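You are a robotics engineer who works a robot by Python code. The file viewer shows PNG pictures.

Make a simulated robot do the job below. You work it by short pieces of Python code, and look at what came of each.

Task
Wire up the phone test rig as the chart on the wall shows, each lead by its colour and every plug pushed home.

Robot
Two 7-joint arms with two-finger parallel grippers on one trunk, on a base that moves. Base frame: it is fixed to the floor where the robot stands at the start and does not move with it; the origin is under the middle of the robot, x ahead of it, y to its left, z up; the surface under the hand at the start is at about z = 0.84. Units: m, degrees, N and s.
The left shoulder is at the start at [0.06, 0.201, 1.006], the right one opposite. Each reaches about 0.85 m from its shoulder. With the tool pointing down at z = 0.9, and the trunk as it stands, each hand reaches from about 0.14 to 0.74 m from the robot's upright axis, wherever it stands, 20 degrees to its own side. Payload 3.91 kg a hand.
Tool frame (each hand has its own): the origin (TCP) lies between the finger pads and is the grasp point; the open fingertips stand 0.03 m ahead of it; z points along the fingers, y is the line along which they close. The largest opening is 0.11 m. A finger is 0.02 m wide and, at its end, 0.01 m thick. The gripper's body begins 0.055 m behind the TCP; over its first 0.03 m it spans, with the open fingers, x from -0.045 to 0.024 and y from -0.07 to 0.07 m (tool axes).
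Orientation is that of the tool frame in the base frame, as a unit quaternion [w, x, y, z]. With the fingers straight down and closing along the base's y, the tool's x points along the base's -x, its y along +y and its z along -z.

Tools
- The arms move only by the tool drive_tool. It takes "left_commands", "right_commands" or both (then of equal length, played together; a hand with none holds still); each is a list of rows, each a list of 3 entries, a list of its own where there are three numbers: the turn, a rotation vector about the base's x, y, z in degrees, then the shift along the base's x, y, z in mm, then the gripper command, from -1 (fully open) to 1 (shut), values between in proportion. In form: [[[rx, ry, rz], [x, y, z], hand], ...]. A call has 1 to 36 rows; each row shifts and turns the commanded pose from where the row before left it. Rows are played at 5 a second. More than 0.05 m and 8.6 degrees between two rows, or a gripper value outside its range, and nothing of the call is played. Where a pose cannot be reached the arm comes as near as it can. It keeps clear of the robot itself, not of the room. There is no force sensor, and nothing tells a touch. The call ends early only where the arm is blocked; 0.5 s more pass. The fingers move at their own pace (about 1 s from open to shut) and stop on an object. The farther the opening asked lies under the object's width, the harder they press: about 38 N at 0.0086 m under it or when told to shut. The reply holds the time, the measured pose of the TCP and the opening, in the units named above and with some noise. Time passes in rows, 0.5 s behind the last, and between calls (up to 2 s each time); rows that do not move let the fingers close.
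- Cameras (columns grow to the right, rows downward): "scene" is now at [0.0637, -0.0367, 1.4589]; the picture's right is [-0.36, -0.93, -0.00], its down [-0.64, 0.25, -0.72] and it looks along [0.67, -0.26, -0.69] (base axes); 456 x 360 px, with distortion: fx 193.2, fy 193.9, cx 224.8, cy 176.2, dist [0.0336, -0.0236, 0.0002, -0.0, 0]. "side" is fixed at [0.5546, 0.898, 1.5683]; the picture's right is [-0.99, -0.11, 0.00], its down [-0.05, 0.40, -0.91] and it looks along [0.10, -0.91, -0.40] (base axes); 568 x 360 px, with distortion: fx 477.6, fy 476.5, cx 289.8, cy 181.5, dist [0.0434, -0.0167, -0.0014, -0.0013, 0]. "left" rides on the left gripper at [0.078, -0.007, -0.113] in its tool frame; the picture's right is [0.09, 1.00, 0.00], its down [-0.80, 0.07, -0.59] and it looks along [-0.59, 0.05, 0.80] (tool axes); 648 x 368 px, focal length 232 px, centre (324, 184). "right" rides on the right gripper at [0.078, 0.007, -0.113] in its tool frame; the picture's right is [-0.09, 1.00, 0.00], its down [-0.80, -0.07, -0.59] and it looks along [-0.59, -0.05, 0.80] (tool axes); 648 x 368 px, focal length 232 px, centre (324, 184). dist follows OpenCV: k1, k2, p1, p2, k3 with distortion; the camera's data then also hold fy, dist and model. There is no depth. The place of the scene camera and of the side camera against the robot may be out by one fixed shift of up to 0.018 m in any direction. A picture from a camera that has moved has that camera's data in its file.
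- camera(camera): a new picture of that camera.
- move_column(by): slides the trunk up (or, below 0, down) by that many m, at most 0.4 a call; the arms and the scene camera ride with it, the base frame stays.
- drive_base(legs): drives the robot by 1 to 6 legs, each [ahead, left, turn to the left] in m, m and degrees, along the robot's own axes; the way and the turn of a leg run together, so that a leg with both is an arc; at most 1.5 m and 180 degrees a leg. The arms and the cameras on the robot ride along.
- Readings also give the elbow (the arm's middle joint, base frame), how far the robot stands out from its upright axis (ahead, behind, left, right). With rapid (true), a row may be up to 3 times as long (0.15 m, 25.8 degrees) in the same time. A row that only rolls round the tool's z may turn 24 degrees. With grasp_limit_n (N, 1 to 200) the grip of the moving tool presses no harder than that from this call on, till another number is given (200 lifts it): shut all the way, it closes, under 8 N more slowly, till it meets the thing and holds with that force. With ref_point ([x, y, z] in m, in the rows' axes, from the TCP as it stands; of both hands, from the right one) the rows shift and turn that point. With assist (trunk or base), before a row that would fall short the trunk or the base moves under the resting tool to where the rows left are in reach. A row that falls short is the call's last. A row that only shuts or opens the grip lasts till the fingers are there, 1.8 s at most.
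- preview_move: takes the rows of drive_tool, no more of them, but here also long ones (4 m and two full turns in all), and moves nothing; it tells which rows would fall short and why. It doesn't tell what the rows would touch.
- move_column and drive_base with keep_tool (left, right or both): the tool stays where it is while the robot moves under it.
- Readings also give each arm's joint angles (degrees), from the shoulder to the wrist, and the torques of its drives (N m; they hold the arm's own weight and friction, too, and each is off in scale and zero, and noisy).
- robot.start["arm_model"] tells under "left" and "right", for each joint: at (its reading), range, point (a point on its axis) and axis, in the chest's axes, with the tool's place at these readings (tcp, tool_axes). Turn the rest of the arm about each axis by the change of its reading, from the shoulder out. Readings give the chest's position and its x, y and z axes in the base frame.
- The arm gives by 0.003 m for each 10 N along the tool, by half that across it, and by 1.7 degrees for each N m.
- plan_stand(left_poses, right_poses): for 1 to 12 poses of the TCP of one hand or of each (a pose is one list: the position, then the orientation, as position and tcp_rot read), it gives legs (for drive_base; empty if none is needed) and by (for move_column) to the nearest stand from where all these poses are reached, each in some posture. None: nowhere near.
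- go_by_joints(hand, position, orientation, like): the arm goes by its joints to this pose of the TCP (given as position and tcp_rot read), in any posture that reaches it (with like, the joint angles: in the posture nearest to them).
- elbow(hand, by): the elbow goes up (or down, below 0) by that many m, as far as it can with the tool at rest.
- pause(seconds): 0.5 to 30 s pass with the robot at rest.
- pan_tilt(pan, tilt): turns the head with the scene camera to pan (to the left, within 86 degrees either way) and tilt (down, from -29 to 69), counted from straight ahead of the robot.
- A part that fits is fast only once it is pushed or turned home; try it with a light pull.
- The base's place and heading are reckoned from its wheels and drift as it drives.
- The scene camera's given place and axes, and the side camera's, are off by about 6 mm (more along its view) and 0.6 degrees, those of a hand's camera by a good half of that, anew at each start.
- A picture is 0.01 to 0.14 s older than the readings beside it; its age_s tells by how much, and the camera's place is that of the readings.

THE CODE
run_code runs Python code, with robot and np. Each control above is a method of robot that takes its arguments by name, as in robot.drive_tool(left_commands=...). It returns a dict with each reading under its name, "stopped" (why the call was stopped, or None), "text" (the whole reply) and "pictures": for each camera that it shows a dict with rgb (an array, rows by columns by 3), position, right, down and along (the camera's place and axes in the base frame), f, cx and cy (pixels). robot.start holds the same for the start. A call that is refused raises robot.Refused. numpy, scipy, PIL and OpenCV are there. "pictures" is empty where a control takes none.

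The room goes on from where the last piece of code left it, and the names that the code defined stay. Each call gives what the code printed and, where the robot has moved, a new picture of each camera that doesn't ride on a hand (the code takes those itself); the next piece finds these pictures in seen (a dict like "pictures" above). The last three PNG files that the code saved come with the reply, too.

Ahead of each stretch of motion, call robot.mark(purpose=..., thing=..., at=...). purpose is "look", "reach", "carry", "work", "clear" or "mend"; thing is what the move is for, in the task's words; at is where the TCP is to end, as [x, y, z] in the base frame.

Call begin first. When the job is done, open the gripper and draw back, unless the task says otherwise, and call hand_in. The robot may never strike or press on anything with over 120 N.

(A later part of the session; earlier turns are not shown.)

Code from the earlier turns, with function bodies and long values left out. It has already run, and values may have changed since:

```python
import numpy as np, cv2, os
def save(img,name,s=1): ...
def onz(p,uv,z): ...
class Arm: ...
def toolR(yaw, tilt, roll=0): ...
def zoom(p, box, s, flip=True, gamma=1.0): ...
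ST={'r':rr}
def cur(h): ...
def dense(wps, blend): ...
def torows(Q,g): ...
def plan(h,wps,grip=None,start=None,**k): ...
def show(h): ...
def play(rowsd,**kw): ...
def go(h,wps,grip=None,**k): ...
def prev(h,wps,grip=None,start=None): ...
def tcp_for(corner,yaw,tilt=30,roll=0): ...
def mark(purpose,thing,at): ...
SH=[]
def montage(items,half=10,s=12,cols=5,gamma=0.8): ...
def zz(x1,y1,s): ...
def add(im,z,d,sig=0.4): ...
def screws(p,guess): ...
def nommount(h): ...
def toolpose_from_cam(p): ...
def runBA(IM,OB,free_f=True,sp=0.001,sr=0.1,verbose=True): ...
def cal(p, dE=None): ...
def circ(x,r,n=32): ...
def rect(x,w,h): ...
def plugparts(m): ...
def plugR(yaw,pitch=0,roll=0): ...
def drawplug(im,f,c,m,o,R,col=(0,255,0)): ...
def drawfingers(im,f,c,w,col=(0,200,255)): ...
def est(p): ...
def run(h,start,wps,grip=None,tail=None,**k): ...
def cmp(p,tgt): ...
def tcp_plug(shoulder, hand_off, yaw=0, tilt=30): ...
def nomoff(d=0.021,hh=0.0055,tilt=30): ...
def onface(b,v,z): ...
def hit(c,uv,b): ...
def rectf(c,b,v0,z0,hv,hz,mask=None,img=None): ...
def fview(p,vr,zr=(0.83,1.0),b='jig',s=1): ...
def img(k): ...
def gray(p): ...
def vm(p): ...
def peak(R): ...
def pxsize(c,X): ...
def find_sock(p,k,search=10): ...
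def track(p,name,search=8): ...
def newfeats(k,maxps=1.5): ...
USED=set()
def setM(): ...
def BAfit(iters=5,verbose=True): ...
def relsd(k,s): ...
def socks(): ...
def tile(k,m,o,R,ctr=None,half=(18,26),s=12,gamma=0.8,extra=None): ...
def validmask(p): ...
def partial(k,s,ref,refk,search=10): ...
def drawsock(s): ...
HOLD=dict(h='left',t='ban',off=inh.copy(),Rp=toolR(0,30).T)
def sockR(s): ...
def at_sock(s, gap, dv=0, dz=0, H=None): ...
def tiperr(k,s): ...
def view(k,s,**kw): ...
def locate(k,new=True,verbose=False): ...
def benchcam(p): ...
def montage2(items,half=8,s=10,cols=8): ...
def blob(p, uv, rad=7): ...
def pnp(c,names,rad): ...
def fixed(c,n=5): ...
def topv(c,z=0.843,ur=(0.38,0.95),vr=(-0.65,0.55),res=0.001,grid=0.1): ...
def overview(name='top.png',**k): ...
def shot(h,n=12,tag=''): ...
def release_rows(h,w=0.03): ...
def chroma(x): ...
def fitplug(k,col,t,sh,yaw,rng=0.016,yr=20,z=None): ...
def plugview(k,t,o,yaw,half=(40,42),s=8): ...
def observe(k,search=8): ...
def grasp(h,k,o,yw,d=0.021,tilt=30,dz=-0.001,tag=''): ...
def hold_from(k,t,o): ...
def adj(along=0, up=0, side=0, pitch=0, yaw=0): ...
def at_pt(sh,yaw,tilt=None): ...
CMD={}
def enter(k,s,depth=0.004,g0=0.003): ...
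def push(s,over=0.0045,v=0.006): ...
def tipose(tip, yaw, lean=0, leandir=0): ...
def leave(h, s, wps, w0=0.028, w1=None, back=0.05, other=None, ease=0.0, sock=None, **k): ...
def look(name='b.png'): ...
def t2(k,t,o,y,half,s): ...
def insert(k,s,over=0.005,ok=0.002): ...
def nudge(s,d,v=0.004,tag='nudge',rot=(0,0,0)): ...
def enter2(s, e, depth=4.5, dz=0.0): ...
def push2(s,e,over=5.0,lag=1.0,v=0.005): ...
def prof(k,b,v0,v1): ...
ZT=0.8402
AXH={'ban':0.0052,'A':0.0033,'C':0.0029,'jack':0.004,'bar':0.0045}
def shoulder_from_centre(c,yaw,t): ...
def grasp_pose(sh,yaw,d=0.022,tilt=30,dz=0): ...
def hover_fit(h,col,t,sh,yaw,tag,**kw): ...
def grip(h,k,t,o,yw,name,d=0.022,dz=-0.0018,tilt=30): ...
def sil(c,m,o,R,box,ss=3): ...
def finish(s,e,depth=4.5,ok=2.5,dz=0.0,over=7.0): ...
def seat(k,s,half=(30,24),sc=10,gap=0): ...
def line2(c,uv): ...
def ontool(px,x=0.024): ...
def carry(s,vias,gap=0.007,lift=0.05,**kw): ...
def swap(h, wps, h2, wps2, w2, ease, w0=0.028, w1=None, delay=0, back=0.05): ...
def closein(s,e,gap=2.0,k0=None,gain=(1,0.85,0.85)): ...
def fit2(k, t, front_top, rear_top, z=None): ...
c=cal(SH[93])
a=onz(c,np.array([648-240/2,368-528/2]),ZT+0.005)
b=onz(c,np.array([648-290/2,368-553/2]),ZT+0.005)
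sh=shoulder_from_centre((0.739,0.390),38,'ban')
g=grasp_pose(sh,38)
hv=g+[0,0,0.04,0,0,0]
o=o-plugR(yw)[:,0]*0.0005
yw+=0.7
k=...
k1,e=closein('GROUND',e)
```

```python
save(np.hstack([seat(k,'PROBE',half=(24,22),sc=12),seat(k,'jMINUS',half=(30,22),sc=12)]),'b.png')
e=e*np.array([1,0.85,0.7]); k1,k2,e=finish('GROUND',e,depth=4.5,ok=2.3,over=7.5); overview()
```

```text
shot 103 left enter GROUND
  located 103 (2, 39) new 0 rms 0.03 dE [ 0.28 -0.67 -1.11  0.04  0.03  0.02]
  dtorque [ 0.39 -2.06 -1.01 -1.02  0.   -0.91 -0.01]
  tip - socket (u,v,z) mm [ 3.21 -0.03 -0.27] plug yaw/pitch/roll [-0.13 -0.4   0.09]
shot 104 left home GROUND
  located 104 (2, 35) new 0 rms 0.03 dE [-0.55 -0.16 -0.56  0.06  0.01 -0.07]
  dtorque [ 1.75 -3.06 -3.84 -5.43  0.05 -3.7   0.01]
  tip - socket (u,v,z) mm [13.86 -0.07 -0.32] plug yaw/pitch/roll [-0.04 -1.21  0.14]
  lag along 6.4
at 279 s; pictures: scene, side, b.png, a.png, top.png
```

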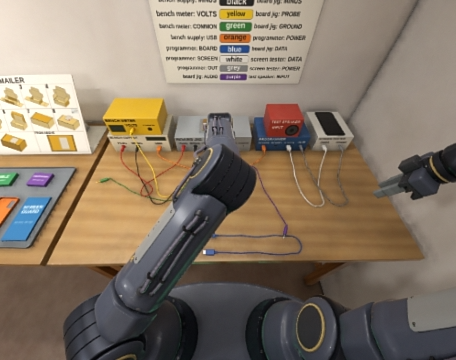

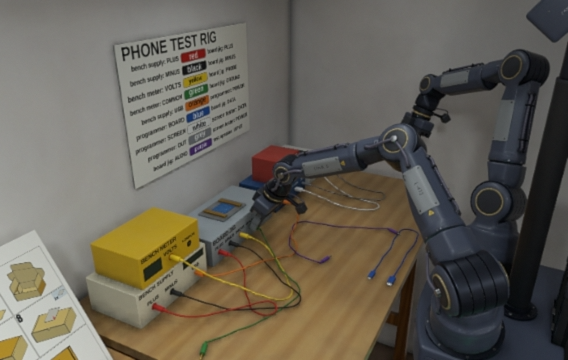

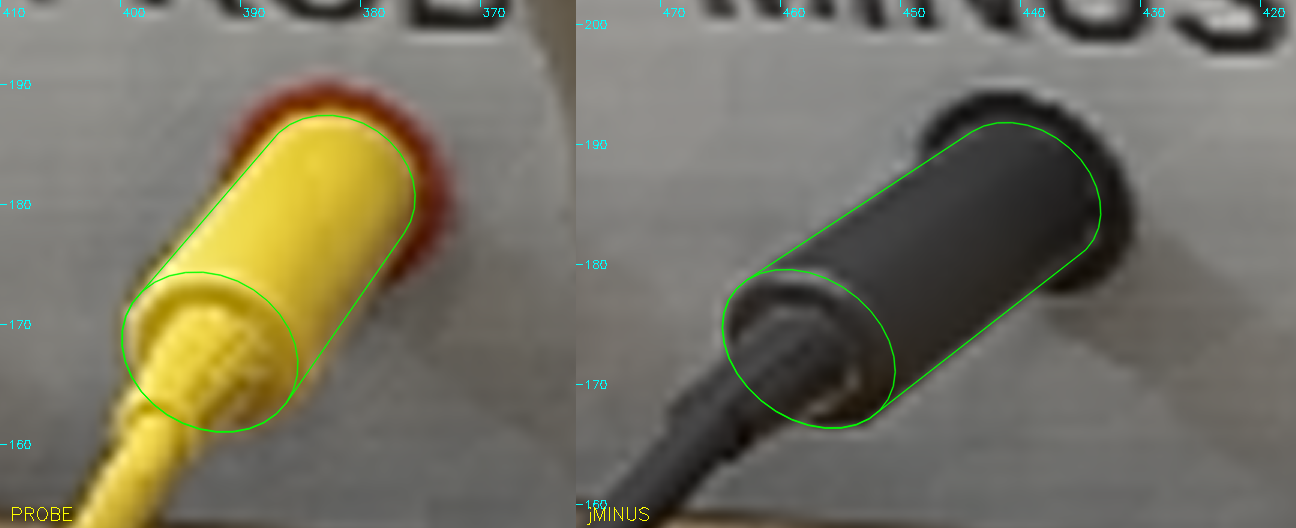

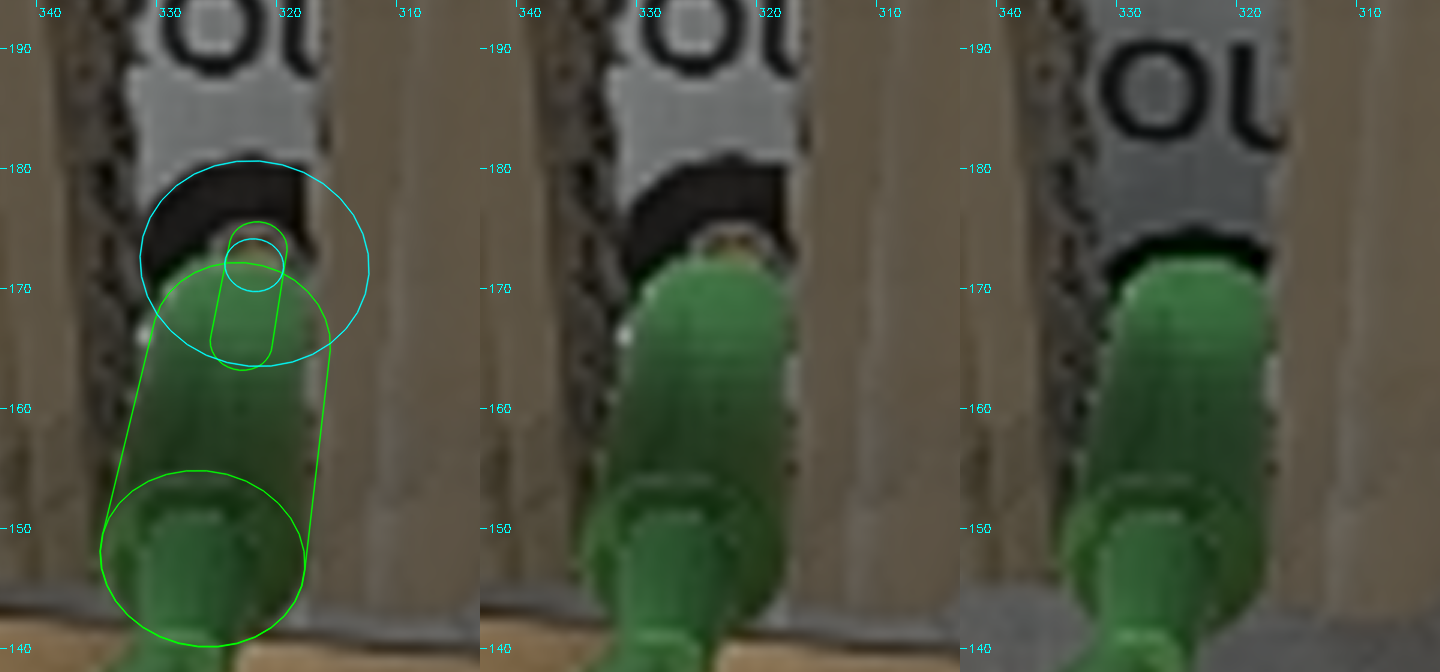

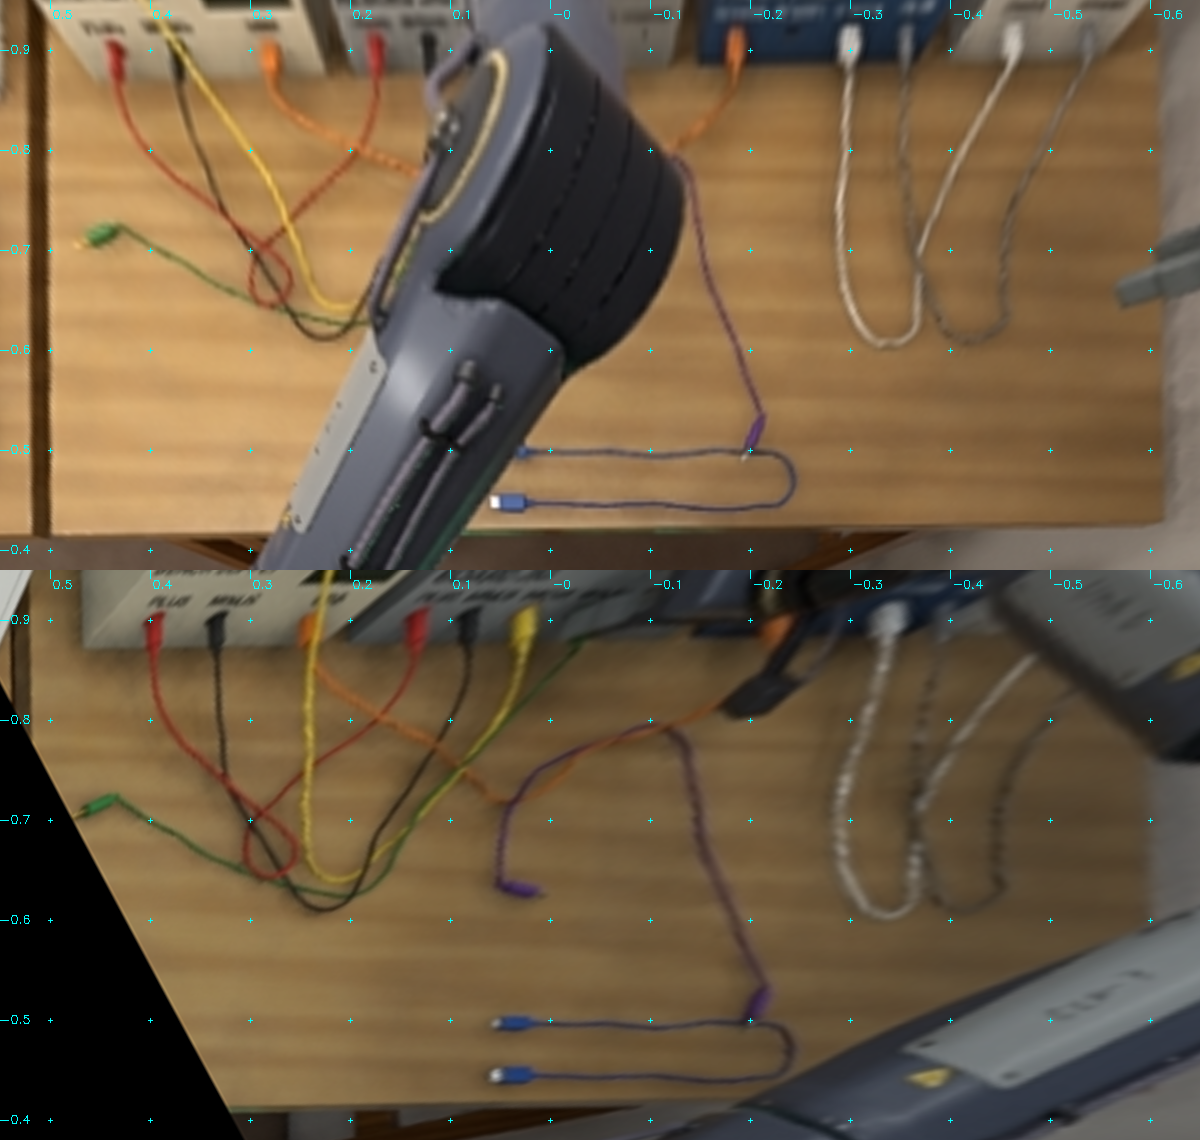

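```python
USED.add('GROUND')
sh=shoulder_from_centre((0.715,0.452),113,'ban'); g=grasp_pose(sh,102); hv=g+[0,0,0.04,0,0,0]
s=CMD['left']; out=s.copy(); out[:3]-=toolR(*s[3:])[:,2]*0.05
vias=[np.array([0.72,0.12,0.99,25,30,0]),np.array([0.70,0.36,0.98,82,30,0])]
r=prev('left',[out]+vias+[hv,g],start=s)
if 'every row' in r['text']:
    mark('reach','green lead plug for bench meter COMMON',g)
    leave('left',CMD['left'],vias+[hv],w0=0.026,w1=0.028,ease=0.0085)
    k,o,yw=hover_fit('left','green','ban',sh,113,'gr2')
```

```text
every row is in reach
left pos [0.715  0.4365 0.9111] ytr [101.96  29.88   0.62] open 0.0283 q [-25.5, 75.6, -94.7, 77.3, 39.5, 63.6, 57.1] elbow [0.55  0.092 1.134] chest z 1.0083 t 283.7
shot 105 left hover gr2
  plug shoulder [0.7069 0.465  0.8454] yaw 113.7 cost 313
at 284 s; pictures: scene, side, a.png, b.png
```

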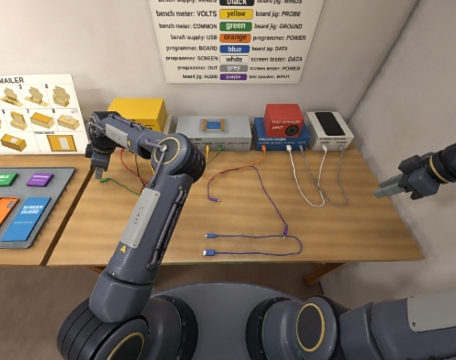

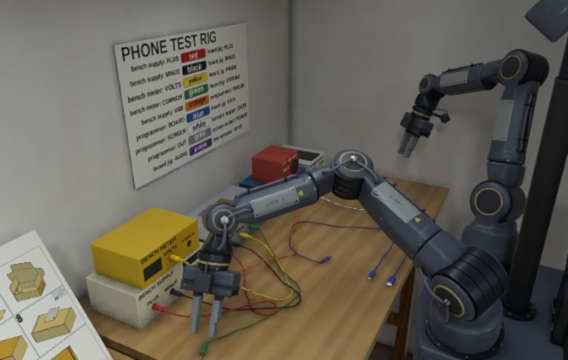

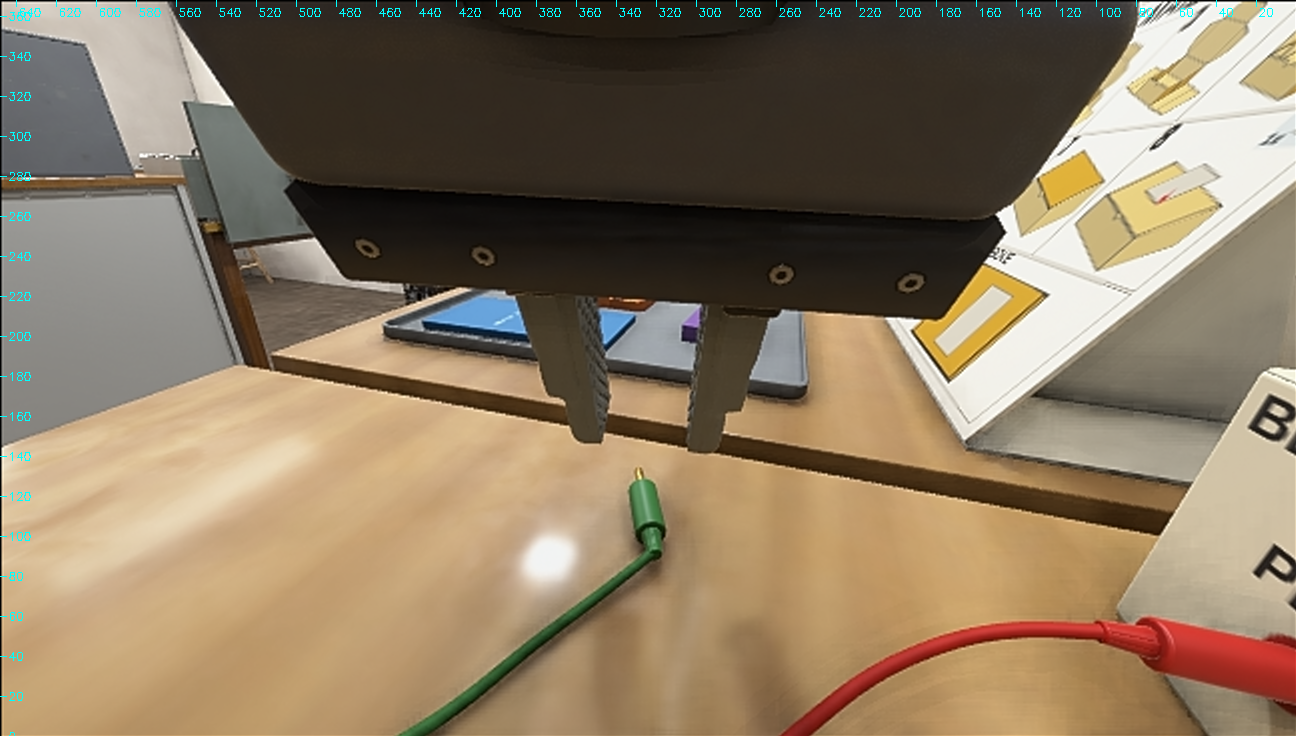

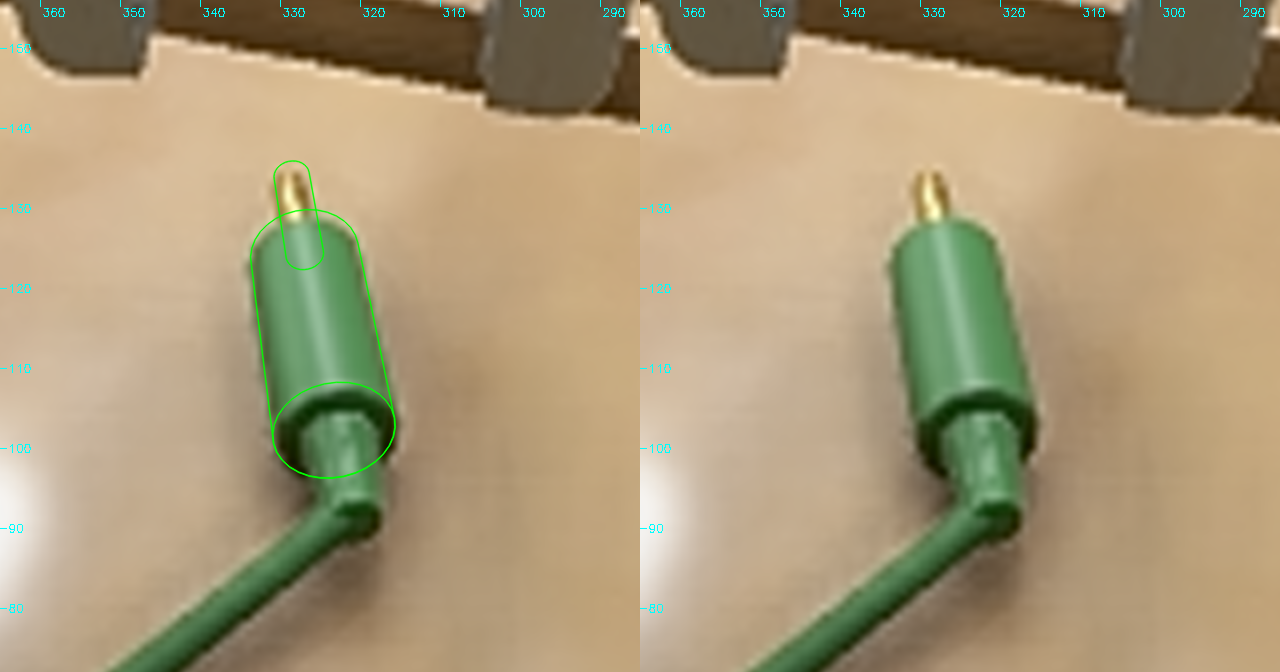

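```python
o=o-plugR(yw)[:,0]*0.001
cen=o-plugR(yw)[:,0]*0.019; yw=107.0; o=cen+plugR(yw)[:,0]*0.019
k2=grip('left',k,'ban',o,yw,'green lead plug for bench meter COMMON',d=0.022,dz=-0.0015)
vias=[at_pt([0.695,0.42,0.925],75),at_pt([0.715,0.315,0.985],22),at_pt([0.78,0.285,0.985],3)]
prev('left',[CMD['left']+[0,0,0.04,0,0,0]]+vias+[at_sock('COMMON',0.038,dz=0.012),at_sock('COMMON',0.008),at_sock('COMMON',-0.022)],start=CMD['left']);
```

```text
left pos [0.7185 0.4365 0.8707] ytr [107.05  29.95  -0.15] open 0.0108 q [-22.5, 80.0, -93.4, 75.7, 42.6, 63.5, 63.1] elbow [0.557 0.092 1.102] chest z 1.0076 t 285.7
  rows 6 reading move - commanded (mm,deg) [ 1.01 -1.39  1.75 -0.02  0.02 -0.21]
  torque change [ 1.05  1.38  0.77 -0.29  0.28 -0.13  0.15]
shot 106 left grasp green lead plug for bench meter COMMON
  cam-tgt [ 0.14 -0.99  1.93 -0.07 -0.11 -0.36]  read-tgt [ 0.64 -0.66  1.37  0.05 -0.05 -0.15]
  true-tgt [ 0.39 -0.83  1.65 -0.03 -0.09 -0.3 ] corner above table mm 0.14 located False
  hold [22.95  0.2   5.2 ] tilt 29.91
every row is in reach
at 286 s; pictures: scene, side, a.png
```

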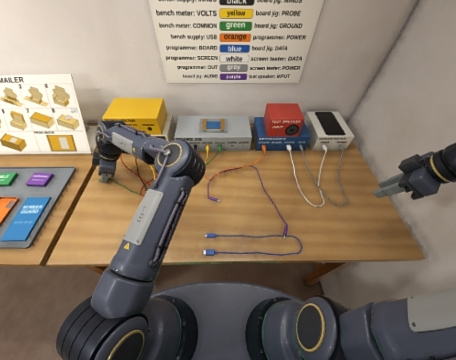

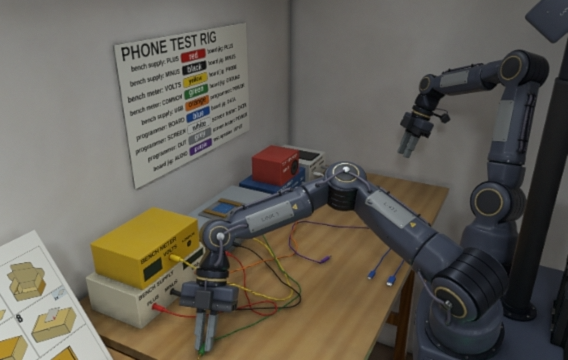

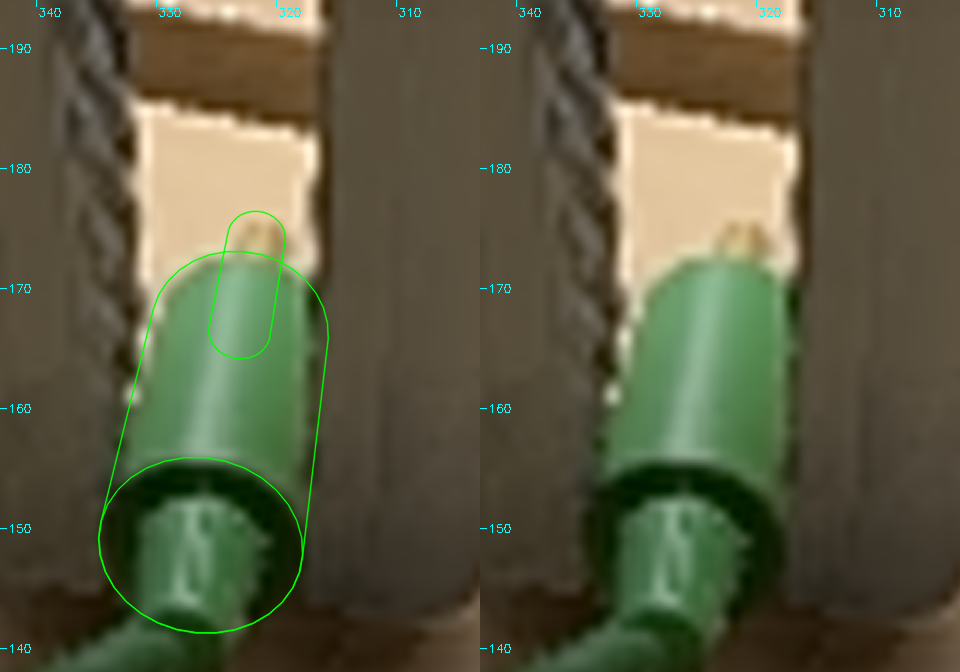

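```python
adj(along=-0.2,side=-0.15)
k=carry('COMMON',vias,gap=0.008,lift=0.04)
e=tiperr(k,'COMMON'); save(zoom(SH[k],(0,0,648,368),2)[0],'b.png')
k1,e=closein('COMMON',e); save(np.hstack([view(k,'COMMON')[:,:480],view(k1,'COMMON')]),'a.png')
```

```text
left pos [0.8252 0.2827 0.9846] ytr [ 0.82 29.98 -0.39] open 0.0107 q [-30.4, 43.5, -58.7, 79.7, 35.1, 41.3, -31.8] elbow [0.456 0.169 1.28 ] chest z 1.0075 t 290.0
  rows 20 reading move - commanded (mm,deg) [-0.09  0.62 -3.6  -0.18  0.12 -0.24]
shot 107 left near COMMON
  located 107 (0, 48) new 1 rms 0.06 dE [-0.37 -0.49 -0.22 -0.02 -0.01  0.03]
  true-tgt [ 0.1   0.49 -1.69  0.02  0.08 -0.38]
  tip - socket (u,v,z) mm [-7.87  0.32 -1.65] plug yaw/pitch/roll [ 0.02  0.08 -0.38]
shot 108 left close COMMON
  located 108 (0, 50) new 0 rms 0.05 dE [-0.27 -0.24  0.93 -0.02 -0.04 -0.02]
  tip - socket (u,v,z) mm [-1.77 -0.32  2.63] plug yaw/pitch/roll [ 0.01 -0.01  0.17]
at 291 s; pictures: scene, side, b.png, a.png
```

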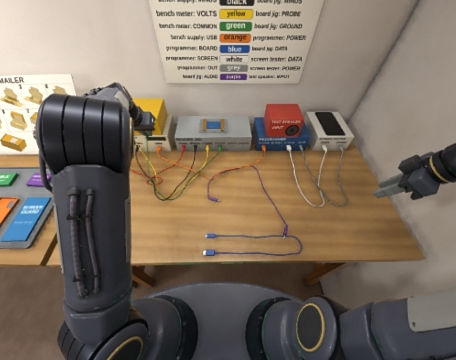

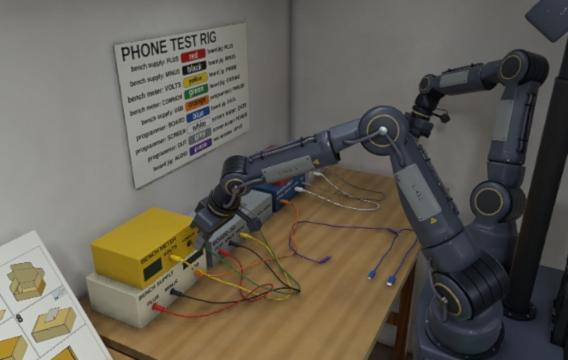

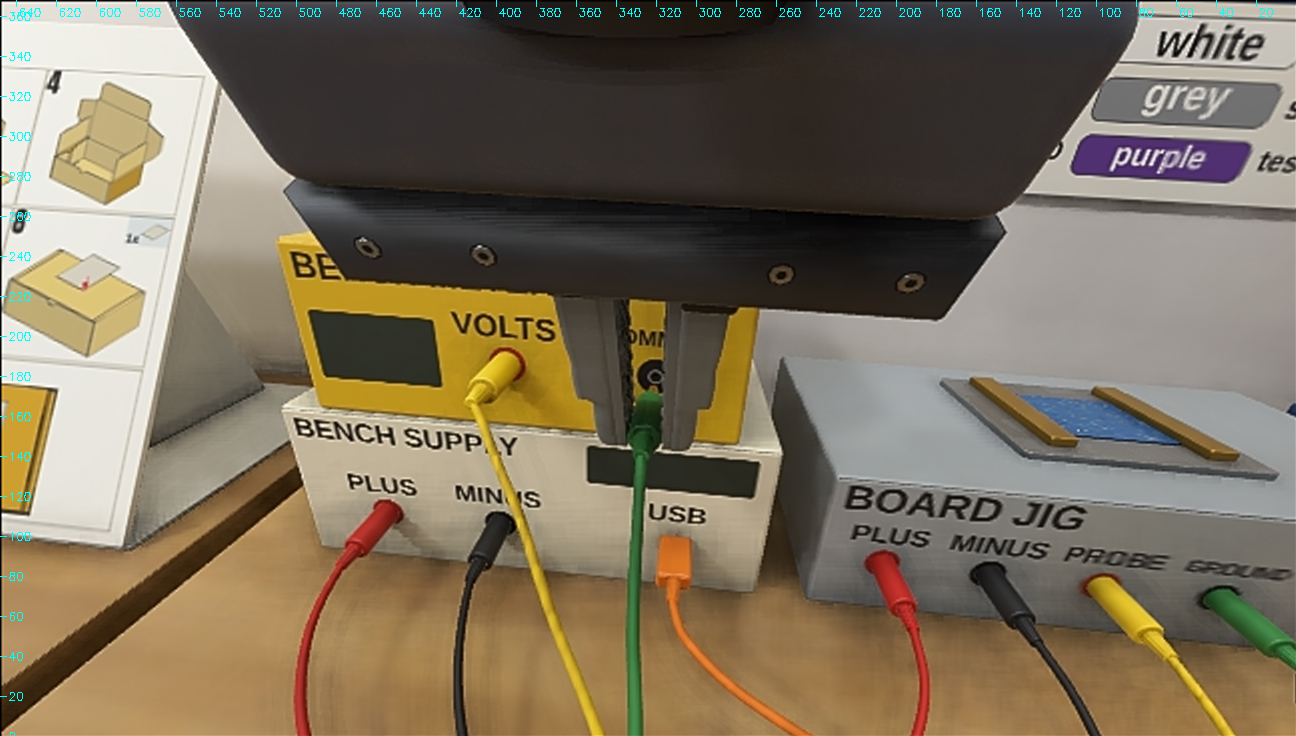

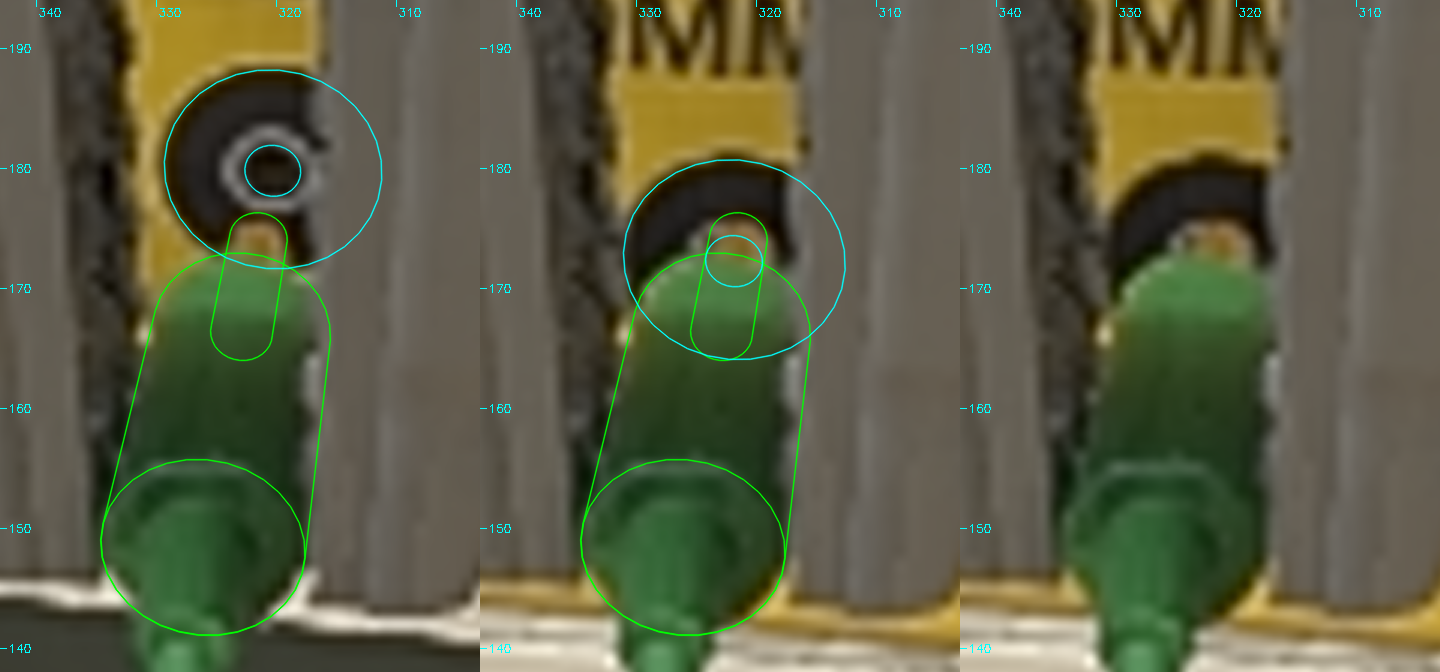

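```python
k1,e=nudge('COMMON',(0.6,0.25,-2.2),tag='align'); save(view(k1,'COMMON'),'a.png')
if abs(e[2])<0.001 and abs(e[1])<0.001:
    HOLD['t0']=np.array(ST['r']['left_joint torques']); k1,k2,e=finish('COMMON',e*np.array([1,0.8,0.7]),depth=4.5,ok=2.3,over=7.0); overview()
```

```text
shot 109 left align COMMON
  located 109 (0, 51) new 0 rms 0.06 dE [-0.79 -1.22  0.83  0.02  0.02 -0.05]
  lag [ 1.4  -0.7   0.57  0.03  0.   -0.24] dtorque [-0.24  0.49 -0.16 -0.54 -0.04 -0.12  0.03] q [-29.9, 44.7, -58.7, 77.6, 34.8, 42.3, -30.7]
  tip - socket (u,v,z) mm [-0.18 -0.86 -0.23] plug yaw/pitch/roll [ 0.02 -0.08  0.14]
shot 110 left enter COMMON
  located 110 (0, 49) new 0 rms 0.06 dE [-1.18  0.28  0.44  0.03  0.01  0.15]
  dtorque [ 0.75  0.17  0.04 -0.35  0.01 -0.33 -0.07]
  tip - socket (u,v,z) mm [2.95 0.17 0.42] plug yaw/pitch/roll [-0.02 -0.13  0.11]
shot 111 left home COMMON
  located 111 (0, 49) new 0 rms 0.04 dE [ 0.53 -0.65 -0.93 -0.05  0.07  0.01]
  dtorque [-0.13  0.42  0.61 -3.88  0.63 -2.39  0.04]
  tip - socket (u,v,z) mm [13.96  0.14  0.28] plug yaw/pitch/roll [-0.07 -0.63 -0.02]
  lag along 5.9
at 294 s; pictures: scene, side, a.png, top.png
```

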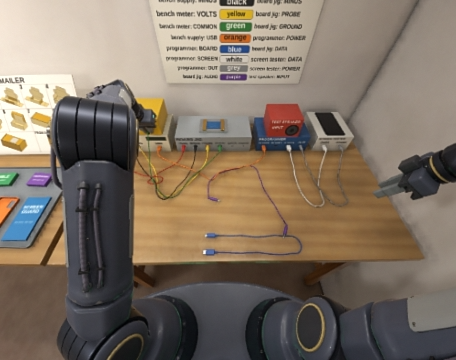

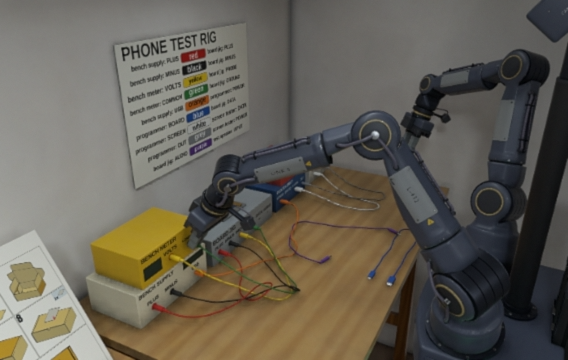

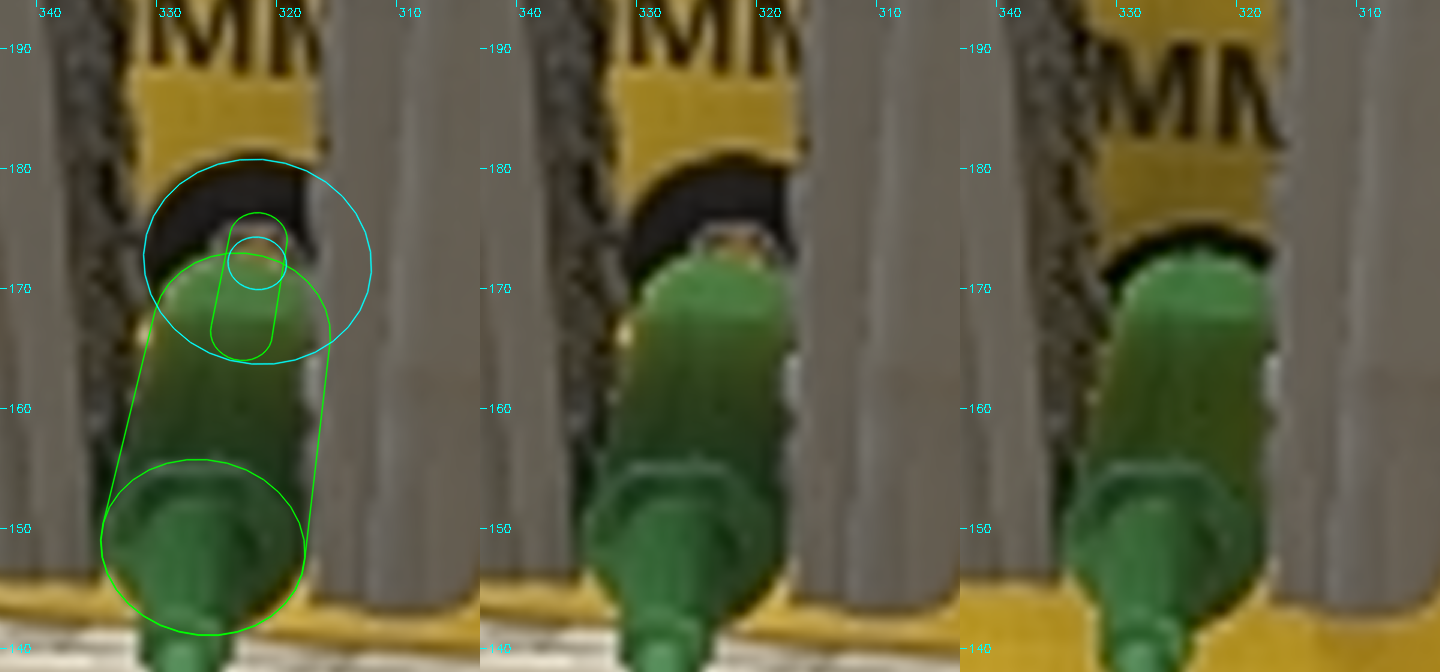

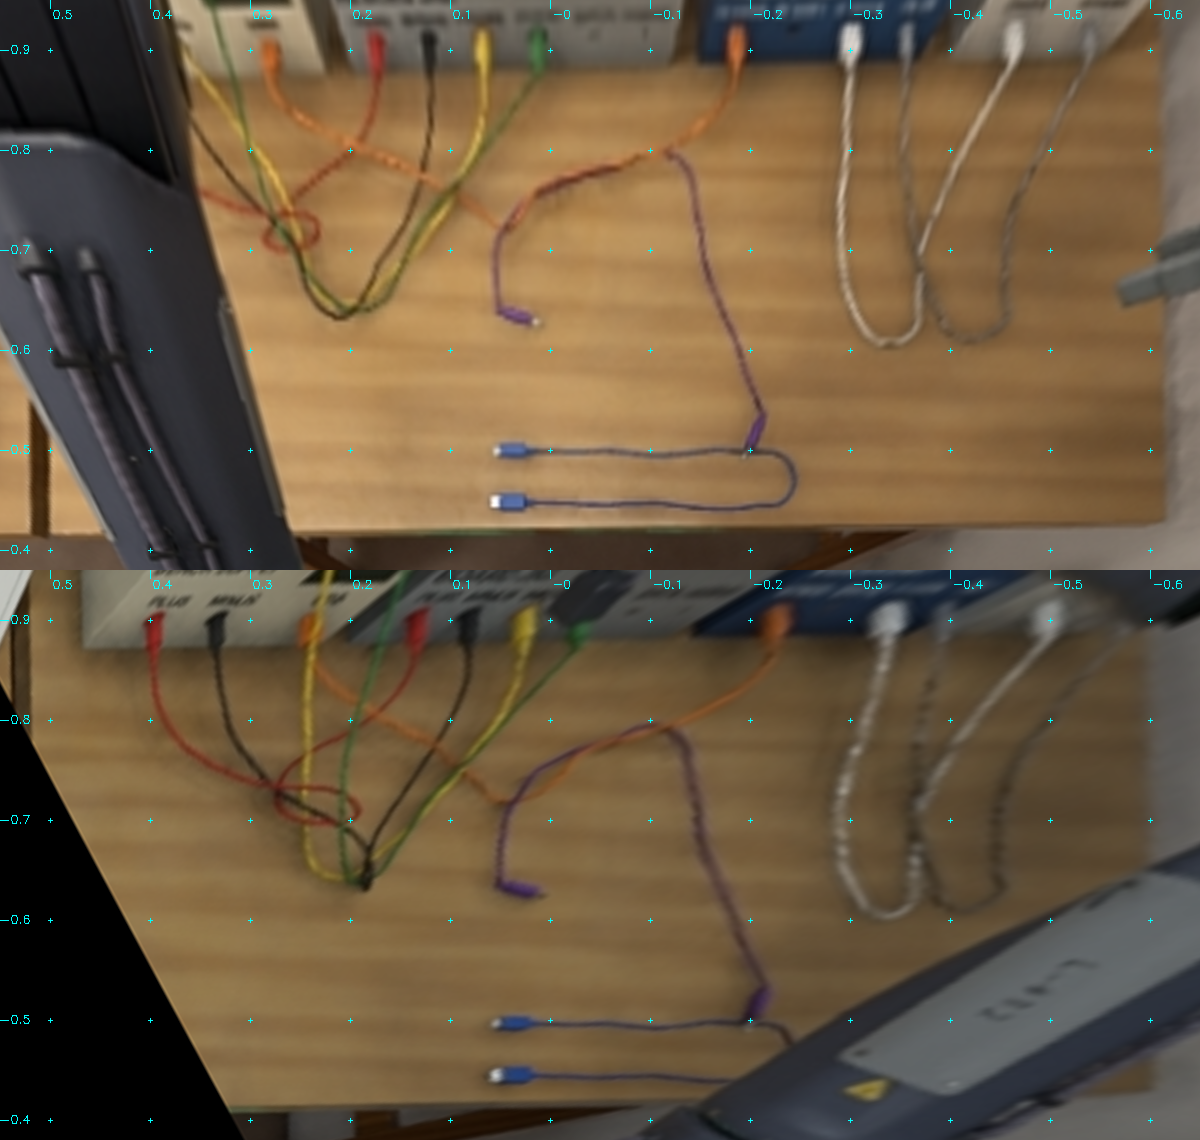

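```python
USED.add('COMMON'); sc=fixed('scene',16)
save(topv(sc,z=0.8435,ur=(0.40,0.68),vr=(-0.28,0.12),res=0.0004,grid=0.02),'a.png')
oB,ywB=fitplug(64,'blue','A',shoulder_from_centre((0.446,0.037),90,'A'),90,z=ZT+AXH['A']) if False else (shoulder_from_centre((0.447,0.038),90,'A'),90.0)
gB=grasp_pose(oB,ywB); hvB=gB+[0,0,0.037,0,0,0]
viaR=[np.array([0.50,-0.15,0.97,78,28,0])]
prev('right',viaR+[hvB,gB],start=CMD['right'])
s=CMD['left']; out=s.copy(); out[:3]-=toolR(*s[3:])[:,2]*0.05
restL=np.array([0.58,0.44,1.08,-15,15,0])
prev('left',[out,np.array([0.72,0.32,1.07,-3,25,0]),restL],start=s)
print({k_:v for k_,v in ST['r'].items() if 'stand' in k_ or 'chest' in k_})
```

```text
every row is in reach
every row is in reach
{'stands out': [0.675, 0.287, 0.348, 0.541], 'chest position': [0.178, -0.0702, 1.0094], 'chest axes': [[0.9275, -0.3739, 0.0005], [0.3739, 0.9275, 0.0005], [-0.0006, -0.0003, 1.0]]}
at 294 s; pictures: scene, side, a.png
```

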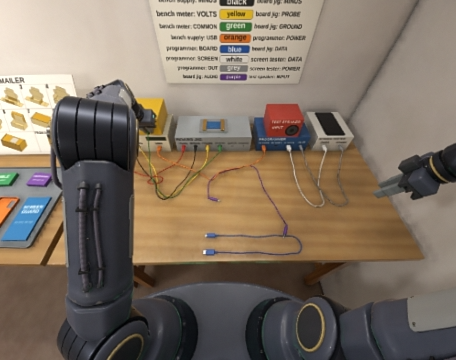

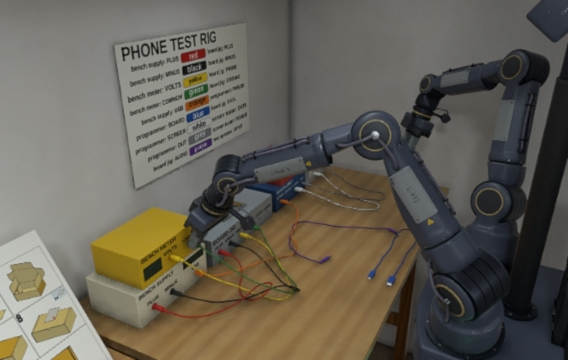

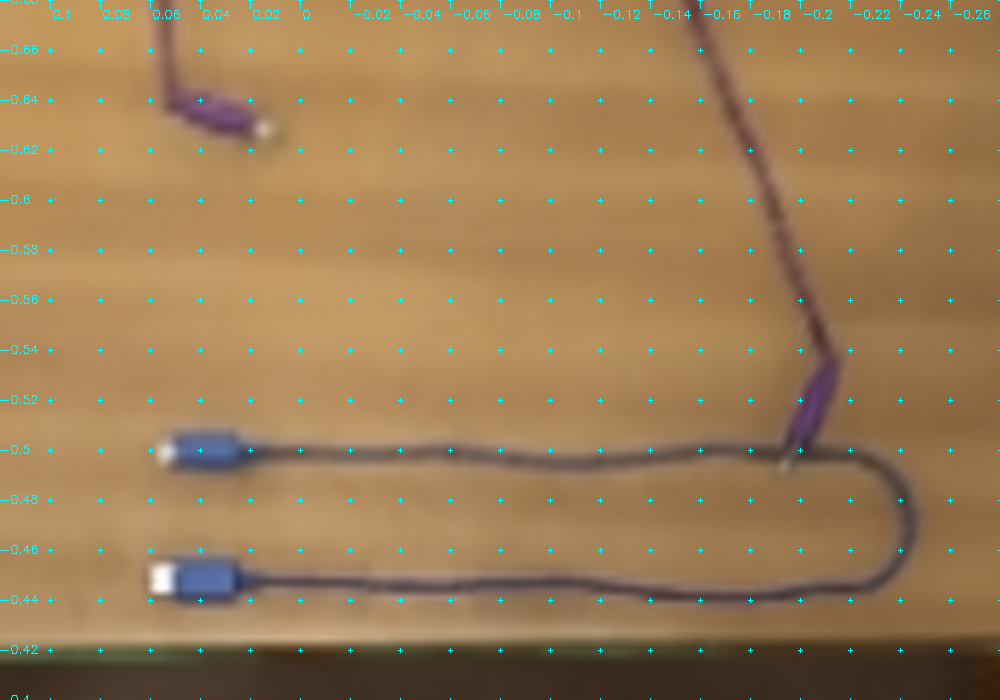

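```python
mark('reach','blue lead USB-A plug',gB)
swap('left',[np.array([0.72,0.32,1.07,-3,25,0]),restL],'right',viaR+[hvB],0.032,ease=0.008,w0=0.028)
k,o,yw=hover_fit('right','blue','A',oB,90,'blA')
```

```text
left pos [0.5803 0.439  1.0796] ytr [-14.82  15.26  -0.48] open 0.0285 q [-60.7, 7.1, -97.6, 89.6, 3.3, 70.2, -52.8] elbow [0.274 0.28  1.338] chest z 1.0084 t 298.8
right pos [0.442  0.0227 0.9081] ytr [89.88 30.07 -0.18] open 0.0318 q [-23.5, 21.3, 15.2, 136.6, 9.5, 17.0, -62.2] elbow [ 0.363 -0.267  1.322] chest z 1.0084 t 298.8
shot 112 right hover blA
  located 112 (0, 25) new 0 rms 0.15 dE [-0.05  0.53 -0.8  -0.09  0.01 -0.03]
  plug shoulder [0.4454 0.047  0.8435] yaw 89.9 cost 192
at 299 s; pictures: scene, side, a.png, b.png
```

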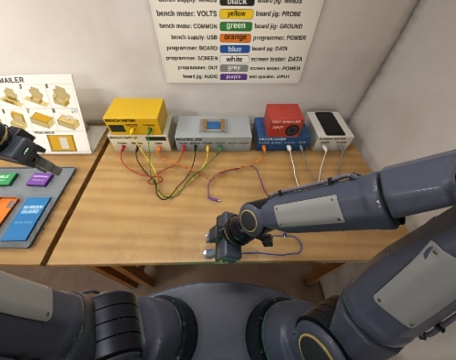

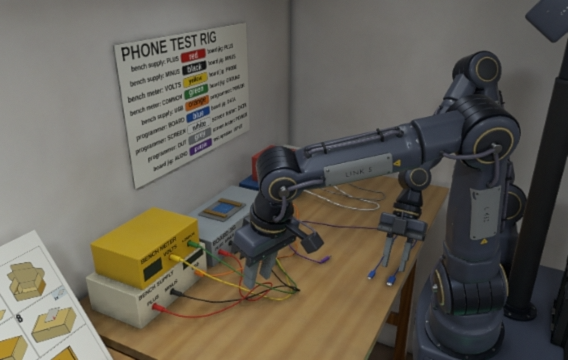

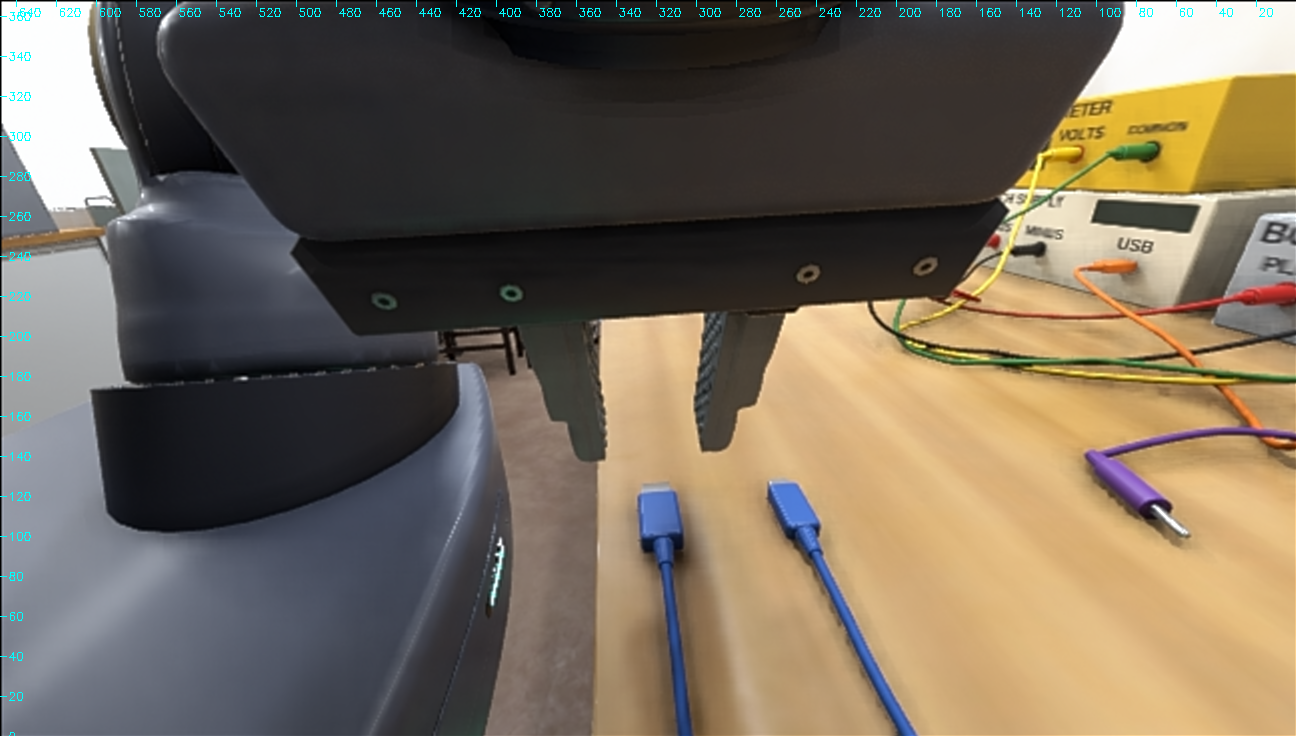

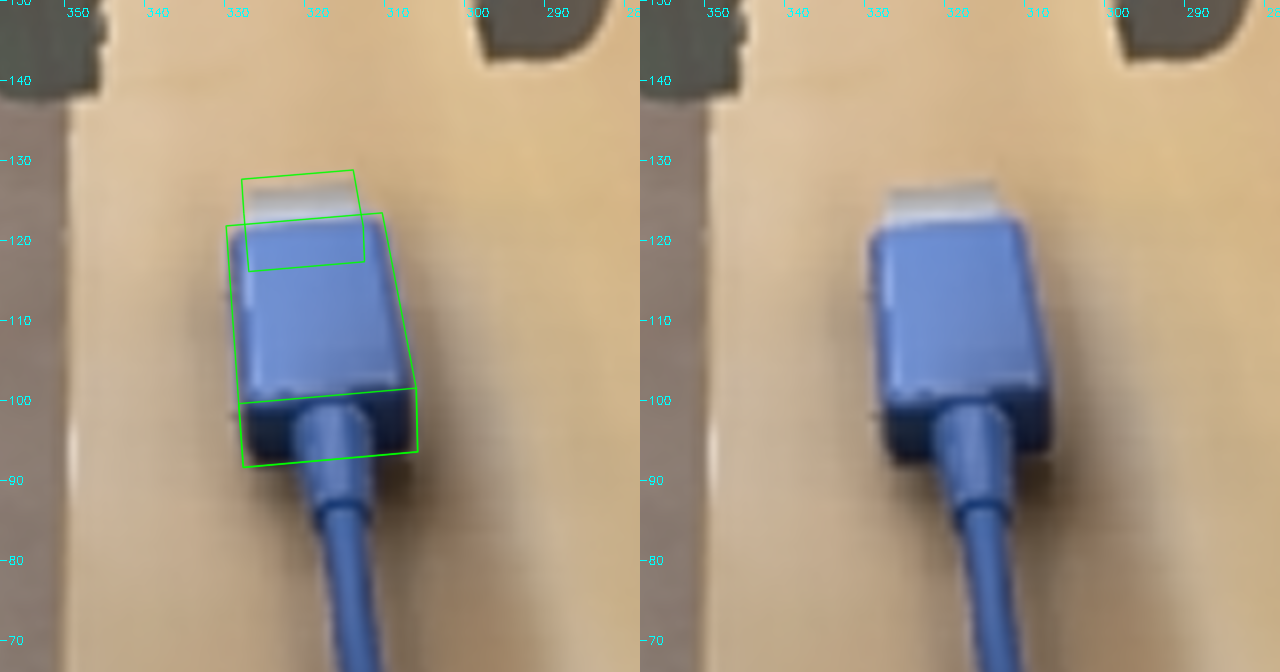

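```python
kB=k
oC,ywC=fitplug(kB,'blue','C',shoulder_from_centre((0.498,0.036),90,'C'),90,z=ZT+AXH['C'],rng=0.005)
oJ,ywJ=fitplug(kB,'purple','jack',shoulder_from_centre((0.632,0.032),-108,'jack'),-108,z=ZT+AXH['jack'],rng=0.008)
save(plugview(kB,'jack',oJ,ywJ,half=(36,28),s=9),'b.png')
o=o-plugR(yw)[:,0]*0.0002
k2=grip('right',kB,'A',o,yw,'blue lead USB-A plug',d=0.022,dz=-0.0018)
```

```text
plug shoulder [0.4985 0.0467 0.8433] yaw 87.8 cost 252
  plug shoulder [0.6277 0.0176 0.8442] yaw -106.5 cost 221
right pos [0.4448 0.0181 0.8706] ytr [89.96 29.75 -0.  ] open 0.0148 q [-20.3, 28.4, 14.9, 138.4, 8.3, 9.1, -65.6] elbow [ 0.397 -0.256  1.302] chest z 1.0084 t 300.6
  rows 6 reading move - commanded (mm,deg) [ 1.58 -0.02  0.41  0.02 -0.08  0.09]
  torque change [ 0.58 -0.31 -0.47  0.7  -0.17 -0.22 -0.07]
shot 113 right grasp blue lead USB-A plug
  cam-tgt [-0.68 -1.97  2.85 -0.07 -0.21  0.06]  read-tgt [-0.57  0.21  1.57  0.02 -0.25 -0.  ]
  located 113 (0, 20) new 0 rms 0.12 dE [-0.16  0.31 -0.71 -0.04 -0.01  0.06]
  true-tgt [-0.84 -1.66  2.14 -0.02 -0.25  0.05] corner above table mm 0.31 located True
  hold [23.79  0.2   2.99] tilt 29.75
at 301 s; pictures: scene, side, b.png, a.png
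```

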